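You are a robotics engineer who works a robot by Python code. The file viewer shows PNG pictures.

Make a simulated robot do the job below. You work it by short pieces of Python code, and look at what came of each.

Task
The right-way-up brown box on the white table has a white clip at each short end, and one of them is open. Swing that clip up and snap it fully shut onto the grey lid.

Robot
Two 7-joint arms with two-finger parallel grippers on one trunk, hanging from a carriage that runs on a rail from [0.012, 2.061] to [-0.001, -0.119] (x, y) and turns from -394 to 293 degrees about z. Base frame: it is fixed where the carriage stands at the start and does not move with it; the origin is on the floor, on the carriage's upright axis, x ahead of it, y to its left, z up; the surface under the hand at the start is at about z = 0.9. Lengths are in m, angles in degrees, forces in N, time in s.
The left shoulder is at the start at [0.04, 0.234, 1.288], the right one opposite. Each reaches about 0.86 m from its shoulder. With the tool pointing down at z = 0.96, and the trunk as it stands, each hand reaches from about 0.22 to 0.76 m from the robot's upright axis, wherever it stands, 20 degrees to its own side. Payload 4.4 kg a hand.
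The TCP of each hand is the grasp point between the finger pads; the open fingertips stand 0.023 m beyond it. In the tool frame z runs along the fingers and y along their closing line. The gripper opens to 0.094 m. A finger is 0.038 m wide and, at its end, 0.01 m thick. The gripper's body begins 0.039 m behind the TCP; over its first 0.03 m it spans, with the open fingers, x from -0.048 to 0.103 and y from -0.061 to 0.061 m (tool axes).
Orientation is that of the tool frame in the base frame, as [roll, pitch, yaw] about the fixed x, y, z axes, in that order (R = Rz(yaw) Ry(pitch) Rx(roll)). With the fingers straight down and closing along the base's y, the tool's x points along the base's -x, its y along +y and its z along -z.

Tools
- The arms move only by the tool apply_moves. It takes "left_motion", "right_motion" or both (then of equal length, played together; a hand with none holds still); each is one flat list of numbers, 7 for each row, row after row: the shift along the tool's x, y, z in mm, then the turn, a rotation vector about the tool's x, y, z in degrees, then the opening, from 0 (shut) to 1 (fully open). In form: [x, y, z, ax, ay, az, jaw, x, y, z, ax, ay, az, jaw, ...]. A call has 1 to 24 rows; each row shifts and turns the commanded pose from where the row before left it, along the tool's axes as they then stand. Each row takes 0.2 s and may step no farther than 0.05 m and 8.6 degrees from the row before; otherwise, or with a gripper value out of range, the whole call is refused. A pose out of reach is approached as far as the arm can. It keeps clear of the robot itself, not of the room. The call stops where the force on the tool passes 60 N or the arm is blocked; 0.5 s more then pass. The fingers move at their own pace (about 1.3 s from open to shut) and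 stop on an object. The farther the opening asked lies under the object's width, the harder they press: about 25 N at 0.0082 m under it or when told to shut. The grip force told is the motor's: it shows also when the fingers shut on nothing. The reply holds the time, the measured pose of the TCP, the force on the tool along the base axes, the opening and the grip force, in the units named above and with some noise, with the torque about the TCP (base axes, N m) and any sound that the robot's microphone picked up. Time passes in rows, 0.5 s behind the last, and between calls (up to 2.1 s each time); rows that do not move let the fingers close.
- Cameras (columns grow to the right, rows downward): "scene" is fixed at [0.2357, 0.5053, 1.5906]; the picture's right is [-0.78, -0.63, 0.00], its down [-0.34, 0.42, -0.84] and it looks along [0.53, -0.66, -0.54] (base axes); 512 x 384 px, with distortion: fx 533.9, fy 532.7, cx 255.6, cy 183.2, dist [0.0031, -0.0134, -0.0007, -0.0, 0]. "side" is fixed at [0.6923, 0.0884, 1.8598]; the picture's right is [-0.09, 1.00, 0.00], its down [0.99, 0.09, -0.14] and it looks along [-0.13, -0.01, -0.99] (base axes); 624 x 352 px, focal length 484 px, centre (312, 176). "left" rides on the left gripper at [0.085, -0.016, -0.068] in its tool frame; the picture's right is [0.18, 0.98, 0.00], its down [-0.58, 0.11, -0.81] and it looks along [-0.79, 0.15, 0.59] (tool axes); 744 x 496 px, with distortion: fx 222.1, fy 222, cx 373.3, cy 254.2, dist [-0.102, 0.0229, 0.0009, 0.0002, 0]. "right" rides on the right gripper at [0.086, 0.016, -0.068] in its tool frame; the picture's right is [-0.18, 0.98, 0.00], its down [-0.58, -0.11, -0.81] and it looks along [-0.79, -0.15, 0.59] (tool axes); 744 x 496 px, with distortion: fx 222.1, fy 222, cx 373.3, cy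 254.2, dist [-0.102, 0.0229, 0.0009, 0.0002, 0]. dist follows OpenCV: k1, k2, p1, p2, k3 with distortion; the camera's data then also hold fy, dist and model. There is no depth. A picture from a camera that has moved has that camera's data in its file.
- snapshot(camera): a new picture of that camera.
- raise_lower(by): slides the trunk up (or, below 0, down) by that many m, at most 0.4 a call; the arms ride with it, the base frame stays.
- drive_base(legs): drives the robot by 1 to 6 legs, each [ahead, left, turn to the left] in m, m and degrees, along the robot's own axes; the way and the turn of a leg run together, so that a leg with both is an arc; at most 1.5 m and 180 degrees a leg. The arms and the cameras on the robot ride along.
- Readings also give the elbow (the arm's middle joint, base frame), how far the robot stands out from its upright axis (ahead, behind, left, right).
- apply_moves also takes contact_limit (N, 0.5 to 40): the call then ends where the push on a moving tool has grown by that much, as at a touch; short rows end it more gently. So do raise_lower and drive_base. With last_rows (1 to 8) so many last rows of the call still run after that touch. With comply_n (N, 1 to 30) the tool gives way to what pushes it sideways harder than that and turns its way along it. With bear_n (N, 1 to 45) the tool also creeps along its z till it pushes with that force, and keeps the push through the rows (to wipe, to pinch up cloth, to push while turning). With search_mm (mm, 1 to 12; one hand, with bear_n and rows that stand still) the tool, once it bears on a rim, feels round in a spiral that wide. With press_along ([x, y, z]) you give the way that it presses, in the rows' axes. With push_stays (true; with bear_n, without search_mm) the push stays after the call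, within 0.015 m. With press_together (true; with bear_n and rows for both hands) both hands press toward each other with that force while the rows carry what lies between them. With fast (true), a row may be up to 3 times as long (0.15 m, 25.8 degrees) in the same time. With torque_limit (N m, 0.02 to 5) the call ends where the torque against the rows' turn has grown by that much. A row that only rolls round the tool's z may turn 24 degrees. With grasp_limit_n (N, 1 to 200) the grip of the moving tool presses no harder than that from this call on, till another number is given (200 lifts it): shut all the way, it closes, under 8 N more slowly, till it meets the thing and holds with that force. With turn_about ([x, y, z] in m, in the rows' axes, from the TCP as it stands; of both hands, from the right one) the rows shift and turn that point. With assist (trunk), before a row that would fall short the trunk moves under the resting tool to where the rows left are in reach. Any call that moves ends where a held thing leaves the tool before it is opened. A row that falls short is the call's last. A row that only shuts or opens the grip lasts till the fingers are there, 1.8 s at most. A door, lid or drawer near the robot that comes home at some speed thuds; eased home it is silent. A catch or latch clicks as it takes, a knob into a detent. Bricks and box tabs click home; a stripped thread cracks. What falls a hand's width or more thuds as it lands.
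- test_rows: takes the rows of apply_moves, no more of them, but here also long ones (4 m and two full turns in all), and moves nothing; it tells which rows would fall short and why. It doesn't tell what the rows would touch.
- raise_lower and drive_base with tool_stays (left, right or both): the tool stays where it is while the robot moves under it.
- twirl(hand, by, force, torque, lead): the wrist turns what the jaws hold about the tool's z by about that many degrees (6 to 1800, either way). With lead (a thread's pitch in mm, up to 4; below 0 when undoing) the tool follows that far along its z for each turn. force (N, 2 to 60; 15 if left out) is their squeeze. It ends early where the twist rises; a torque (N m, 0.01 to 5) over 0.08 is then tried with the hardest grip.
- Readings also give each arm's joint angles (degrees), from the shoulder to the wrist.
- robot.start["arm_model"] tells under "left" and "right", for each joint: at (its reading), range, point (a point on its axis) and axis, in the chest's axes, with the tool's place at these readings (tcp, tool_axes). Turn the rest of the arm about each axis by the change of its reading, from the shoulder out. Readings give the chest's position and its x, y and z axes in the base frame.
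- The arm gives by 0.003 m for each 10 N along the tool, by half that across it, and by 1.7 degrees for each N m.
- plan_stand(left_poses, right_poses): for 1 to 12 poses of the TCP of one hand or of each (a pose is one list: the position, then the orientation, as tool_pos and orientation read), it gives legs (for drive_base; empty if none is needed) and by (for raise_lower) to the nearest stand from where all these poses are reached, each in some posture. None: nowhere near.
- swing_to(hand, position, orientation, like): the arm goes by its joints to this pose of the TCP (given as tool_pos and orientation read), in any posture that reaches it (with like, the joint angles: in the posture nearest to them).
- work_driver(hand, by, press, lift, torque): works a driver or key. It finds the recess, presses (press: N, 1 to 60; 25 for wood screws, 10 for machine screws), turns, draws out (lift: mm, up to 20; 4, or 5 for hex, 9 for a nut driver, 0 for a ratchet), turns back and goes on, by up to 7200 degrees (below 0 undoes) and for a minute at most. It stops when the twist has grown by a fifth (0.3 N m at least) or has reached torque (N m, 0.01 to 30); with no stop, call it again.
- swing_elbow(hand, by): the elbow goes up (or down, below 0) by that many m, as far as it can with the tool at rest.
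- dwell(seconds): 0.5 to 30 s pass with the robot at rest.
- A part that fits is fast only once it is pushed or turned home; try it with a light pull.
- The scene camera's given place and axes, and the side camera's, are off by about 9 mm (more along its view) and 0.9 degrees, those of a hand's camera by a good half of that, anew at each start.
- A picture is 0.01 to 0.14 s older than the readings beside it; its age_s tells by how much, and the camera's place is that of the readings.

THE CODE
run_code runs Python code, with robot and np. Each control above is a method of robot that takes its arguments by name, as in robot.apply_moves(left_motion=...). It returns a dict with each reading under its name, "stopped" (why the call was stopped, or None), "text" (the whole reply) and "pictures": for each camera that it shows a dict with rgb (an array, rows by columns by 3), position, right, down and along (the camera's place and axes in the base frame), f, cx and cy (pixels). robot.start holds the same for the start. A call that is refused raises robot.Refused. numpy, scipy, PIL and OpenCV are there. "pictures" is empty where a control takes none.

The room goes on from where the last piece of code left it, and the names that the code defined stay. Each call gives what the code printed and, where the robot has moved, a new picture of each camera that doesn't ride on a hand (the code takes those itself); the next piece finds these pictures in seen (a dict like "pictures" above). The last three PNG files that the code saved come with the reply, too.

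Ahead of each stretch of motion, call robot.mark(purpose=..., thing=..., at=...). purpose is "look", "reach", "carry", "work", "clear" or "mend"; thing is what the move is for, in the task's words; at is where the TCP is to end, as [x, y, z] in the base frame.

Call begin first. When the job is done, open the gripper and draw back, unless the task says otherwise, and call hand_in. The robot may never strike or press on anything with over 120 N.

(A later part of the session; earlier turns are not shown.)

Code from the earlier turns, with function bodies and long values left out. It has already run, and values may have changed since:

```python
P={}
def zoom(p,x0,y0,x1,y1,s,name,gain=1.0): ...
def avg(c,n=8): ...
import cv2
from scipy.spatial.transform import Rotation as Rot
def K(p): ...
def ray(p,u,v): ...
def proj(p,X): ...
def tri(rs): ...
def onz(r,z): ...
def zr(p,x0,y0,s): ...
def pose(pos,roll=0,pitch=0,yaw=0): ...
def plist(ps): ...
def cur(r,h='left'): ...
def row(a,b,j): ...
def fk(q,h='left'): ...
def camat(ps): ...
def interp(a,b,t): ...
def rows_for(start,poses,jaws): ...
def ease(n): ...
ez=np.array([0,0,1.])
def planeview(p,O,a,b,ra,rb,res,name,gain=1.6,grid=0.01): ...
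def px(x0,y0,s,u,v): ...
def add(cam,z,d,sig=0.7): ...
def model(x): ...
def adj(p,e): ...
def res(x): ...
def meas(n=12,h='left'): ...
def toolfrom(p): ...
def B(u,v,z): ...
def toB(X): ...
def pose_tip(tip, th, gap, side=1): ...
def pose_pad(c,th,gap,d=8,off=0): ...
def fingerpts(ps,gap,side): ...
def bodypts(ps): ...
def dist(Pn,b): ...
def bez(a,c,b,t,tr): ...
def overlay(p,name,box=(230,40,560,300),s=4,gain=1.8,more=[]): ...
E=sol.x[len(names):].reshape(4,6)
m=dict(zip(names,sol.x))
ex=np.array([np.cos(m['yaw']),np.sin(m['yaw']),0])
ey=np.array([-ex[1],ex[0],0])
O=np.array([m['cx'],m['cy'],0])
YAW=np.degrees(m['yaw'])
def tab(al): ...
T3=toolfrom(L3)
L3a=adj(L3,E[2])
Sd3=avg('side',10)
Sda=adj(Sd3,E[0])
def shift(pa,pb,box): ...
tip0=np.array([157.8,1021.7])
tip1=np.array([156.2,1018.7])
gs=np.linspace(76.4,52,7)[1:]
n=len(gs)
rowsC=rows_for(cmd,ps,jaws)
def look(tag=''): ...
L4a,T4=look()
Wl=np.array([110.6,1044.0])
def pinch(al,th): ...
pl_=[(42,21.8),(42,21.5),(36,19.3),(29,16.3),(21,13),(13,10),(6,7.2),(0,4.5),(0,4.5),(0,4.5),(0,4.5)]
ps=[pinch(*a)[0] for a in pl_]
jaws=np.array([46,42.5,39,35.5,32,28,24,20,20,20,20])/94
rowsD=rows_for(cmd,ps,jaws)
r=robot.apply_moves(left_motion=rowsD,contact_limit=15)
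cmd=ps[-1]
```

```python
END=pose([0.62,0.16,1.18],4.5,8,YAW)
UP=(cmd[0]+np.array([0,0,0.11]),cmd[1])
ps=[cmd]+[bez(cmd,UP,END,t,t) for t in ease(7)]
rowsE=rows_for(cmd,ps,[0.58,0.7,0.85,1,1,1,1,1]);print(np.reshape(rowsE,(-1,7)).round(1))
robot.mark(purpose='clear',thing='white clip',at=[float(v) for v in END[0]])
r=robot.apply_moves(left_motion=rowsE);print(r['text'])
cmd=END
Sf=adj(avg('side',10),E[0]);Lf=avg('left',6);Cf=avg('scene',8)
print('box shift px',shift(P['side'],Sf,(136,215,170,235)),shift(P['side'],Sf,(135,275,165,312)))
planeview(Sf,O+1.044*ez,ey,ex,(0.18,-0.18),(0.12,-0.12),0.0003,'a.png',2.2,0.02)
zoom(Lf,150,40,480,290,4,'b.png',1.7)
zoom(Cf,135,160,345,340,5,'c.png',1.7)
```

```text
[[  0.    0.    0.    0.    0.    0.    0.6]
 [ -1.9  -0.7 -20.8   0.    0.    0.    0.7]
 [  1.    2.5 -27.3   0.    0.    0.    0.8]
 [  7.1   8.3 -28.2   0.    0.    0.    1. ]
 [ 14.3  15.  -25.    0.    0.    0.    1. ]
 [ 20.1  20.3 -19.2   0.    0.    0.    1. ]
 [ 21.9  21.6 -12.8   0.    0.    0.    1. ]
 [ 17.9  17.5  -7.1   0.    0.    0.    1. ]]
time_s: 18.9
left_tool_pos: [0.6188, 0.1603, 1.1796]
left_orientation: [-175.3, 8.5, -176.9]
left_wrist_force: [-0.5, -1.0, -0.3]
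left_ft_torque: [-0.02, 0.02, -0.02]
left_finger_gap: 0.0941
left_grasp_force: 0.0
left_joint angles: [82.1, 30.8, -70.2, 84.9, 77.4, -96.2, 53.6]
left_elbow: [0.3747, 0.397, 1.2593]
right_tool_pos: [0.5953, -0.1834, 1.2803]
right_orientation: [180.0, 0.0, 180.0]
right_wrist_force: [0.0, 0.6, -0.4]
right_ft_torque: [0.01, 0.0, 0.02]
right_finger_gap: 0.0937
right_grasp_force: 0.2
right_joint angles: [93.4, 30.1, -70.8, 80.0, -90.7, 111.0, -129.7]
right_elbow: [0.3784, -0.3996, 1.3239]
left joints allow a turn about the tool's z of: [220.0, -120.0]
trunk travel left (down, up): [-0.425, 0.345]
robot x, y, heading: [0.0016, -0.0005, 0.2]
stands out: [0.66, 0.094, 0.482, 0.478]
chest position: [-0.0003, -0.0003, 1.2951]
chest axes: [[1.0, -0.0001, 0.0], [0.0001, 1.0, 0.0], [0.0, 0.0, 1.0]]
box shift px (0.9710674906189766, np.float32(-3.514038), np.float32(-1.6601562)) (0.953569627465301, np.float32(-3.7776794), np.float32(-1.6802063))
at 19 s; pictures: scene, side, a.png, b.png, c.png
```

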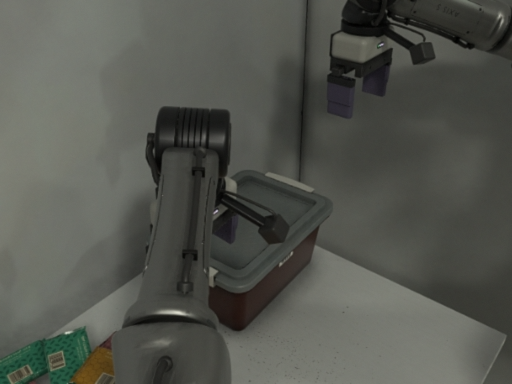

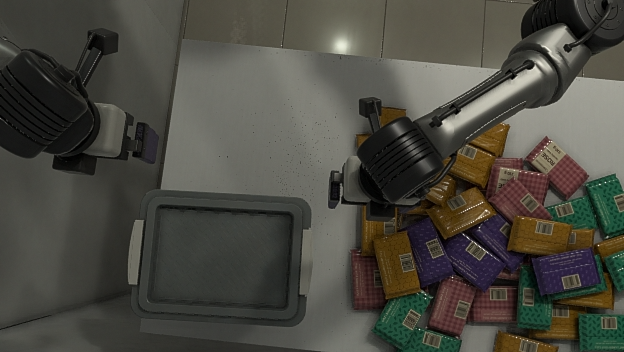

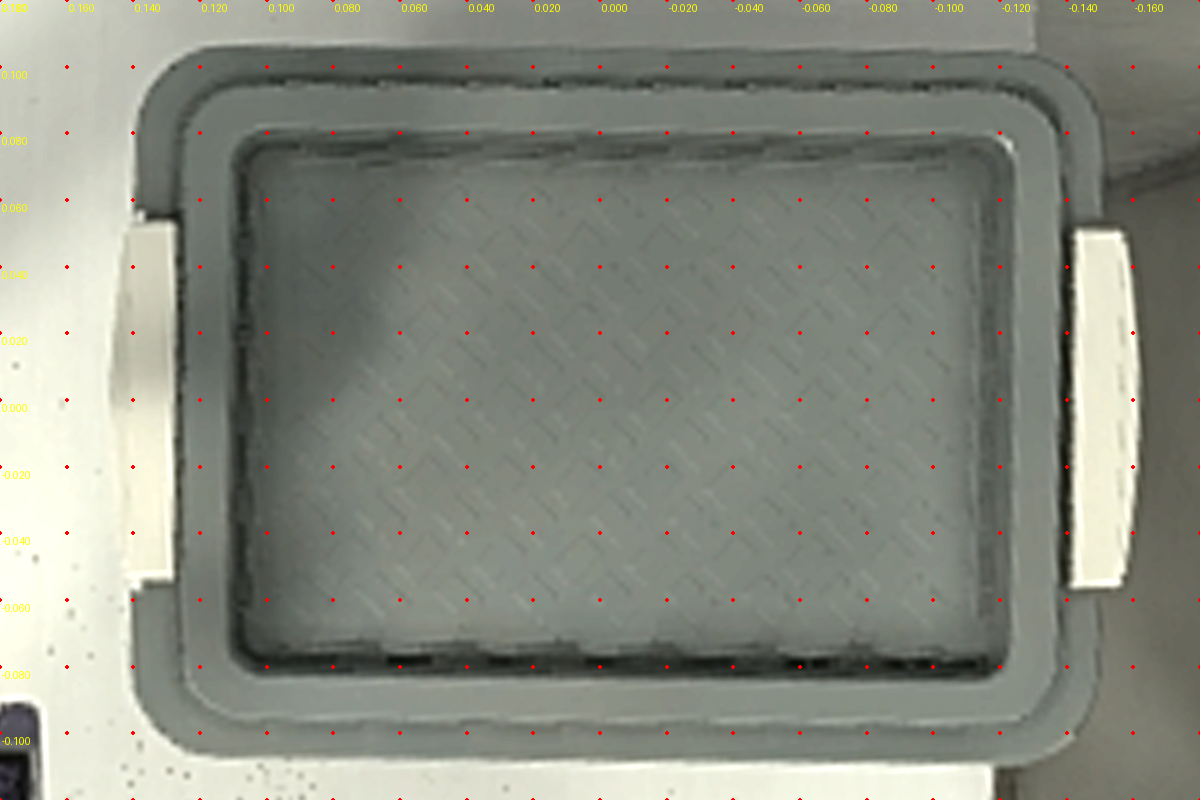

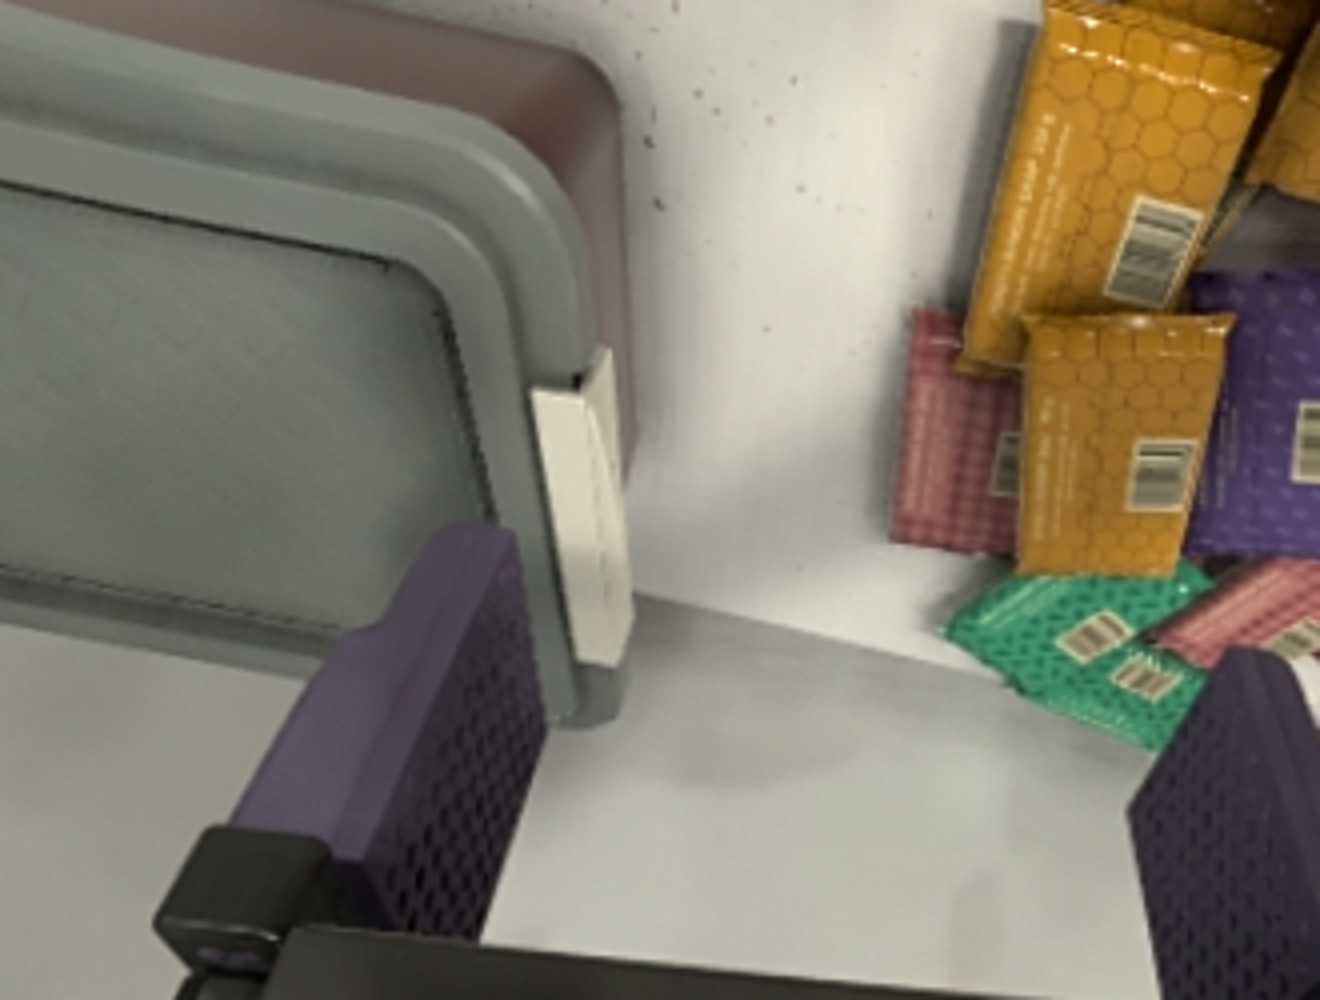

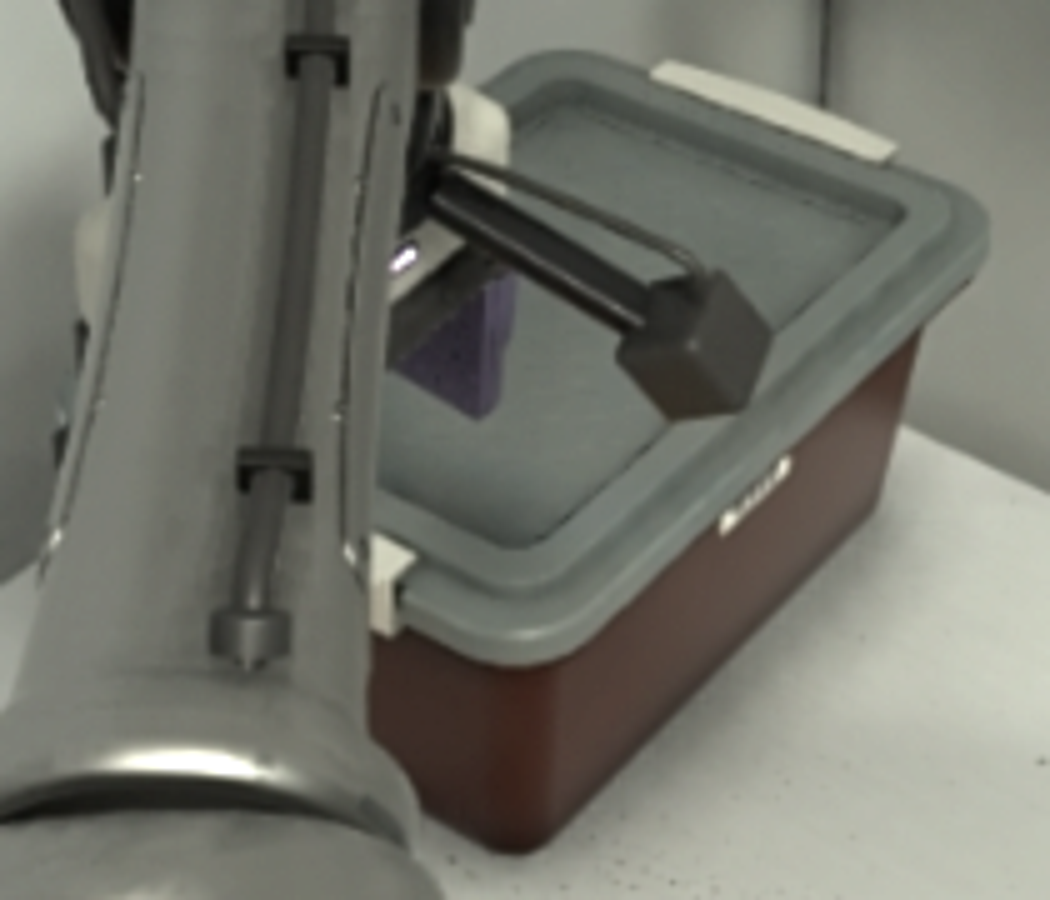

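Request:
hand_in()

```text
Handed in.
```

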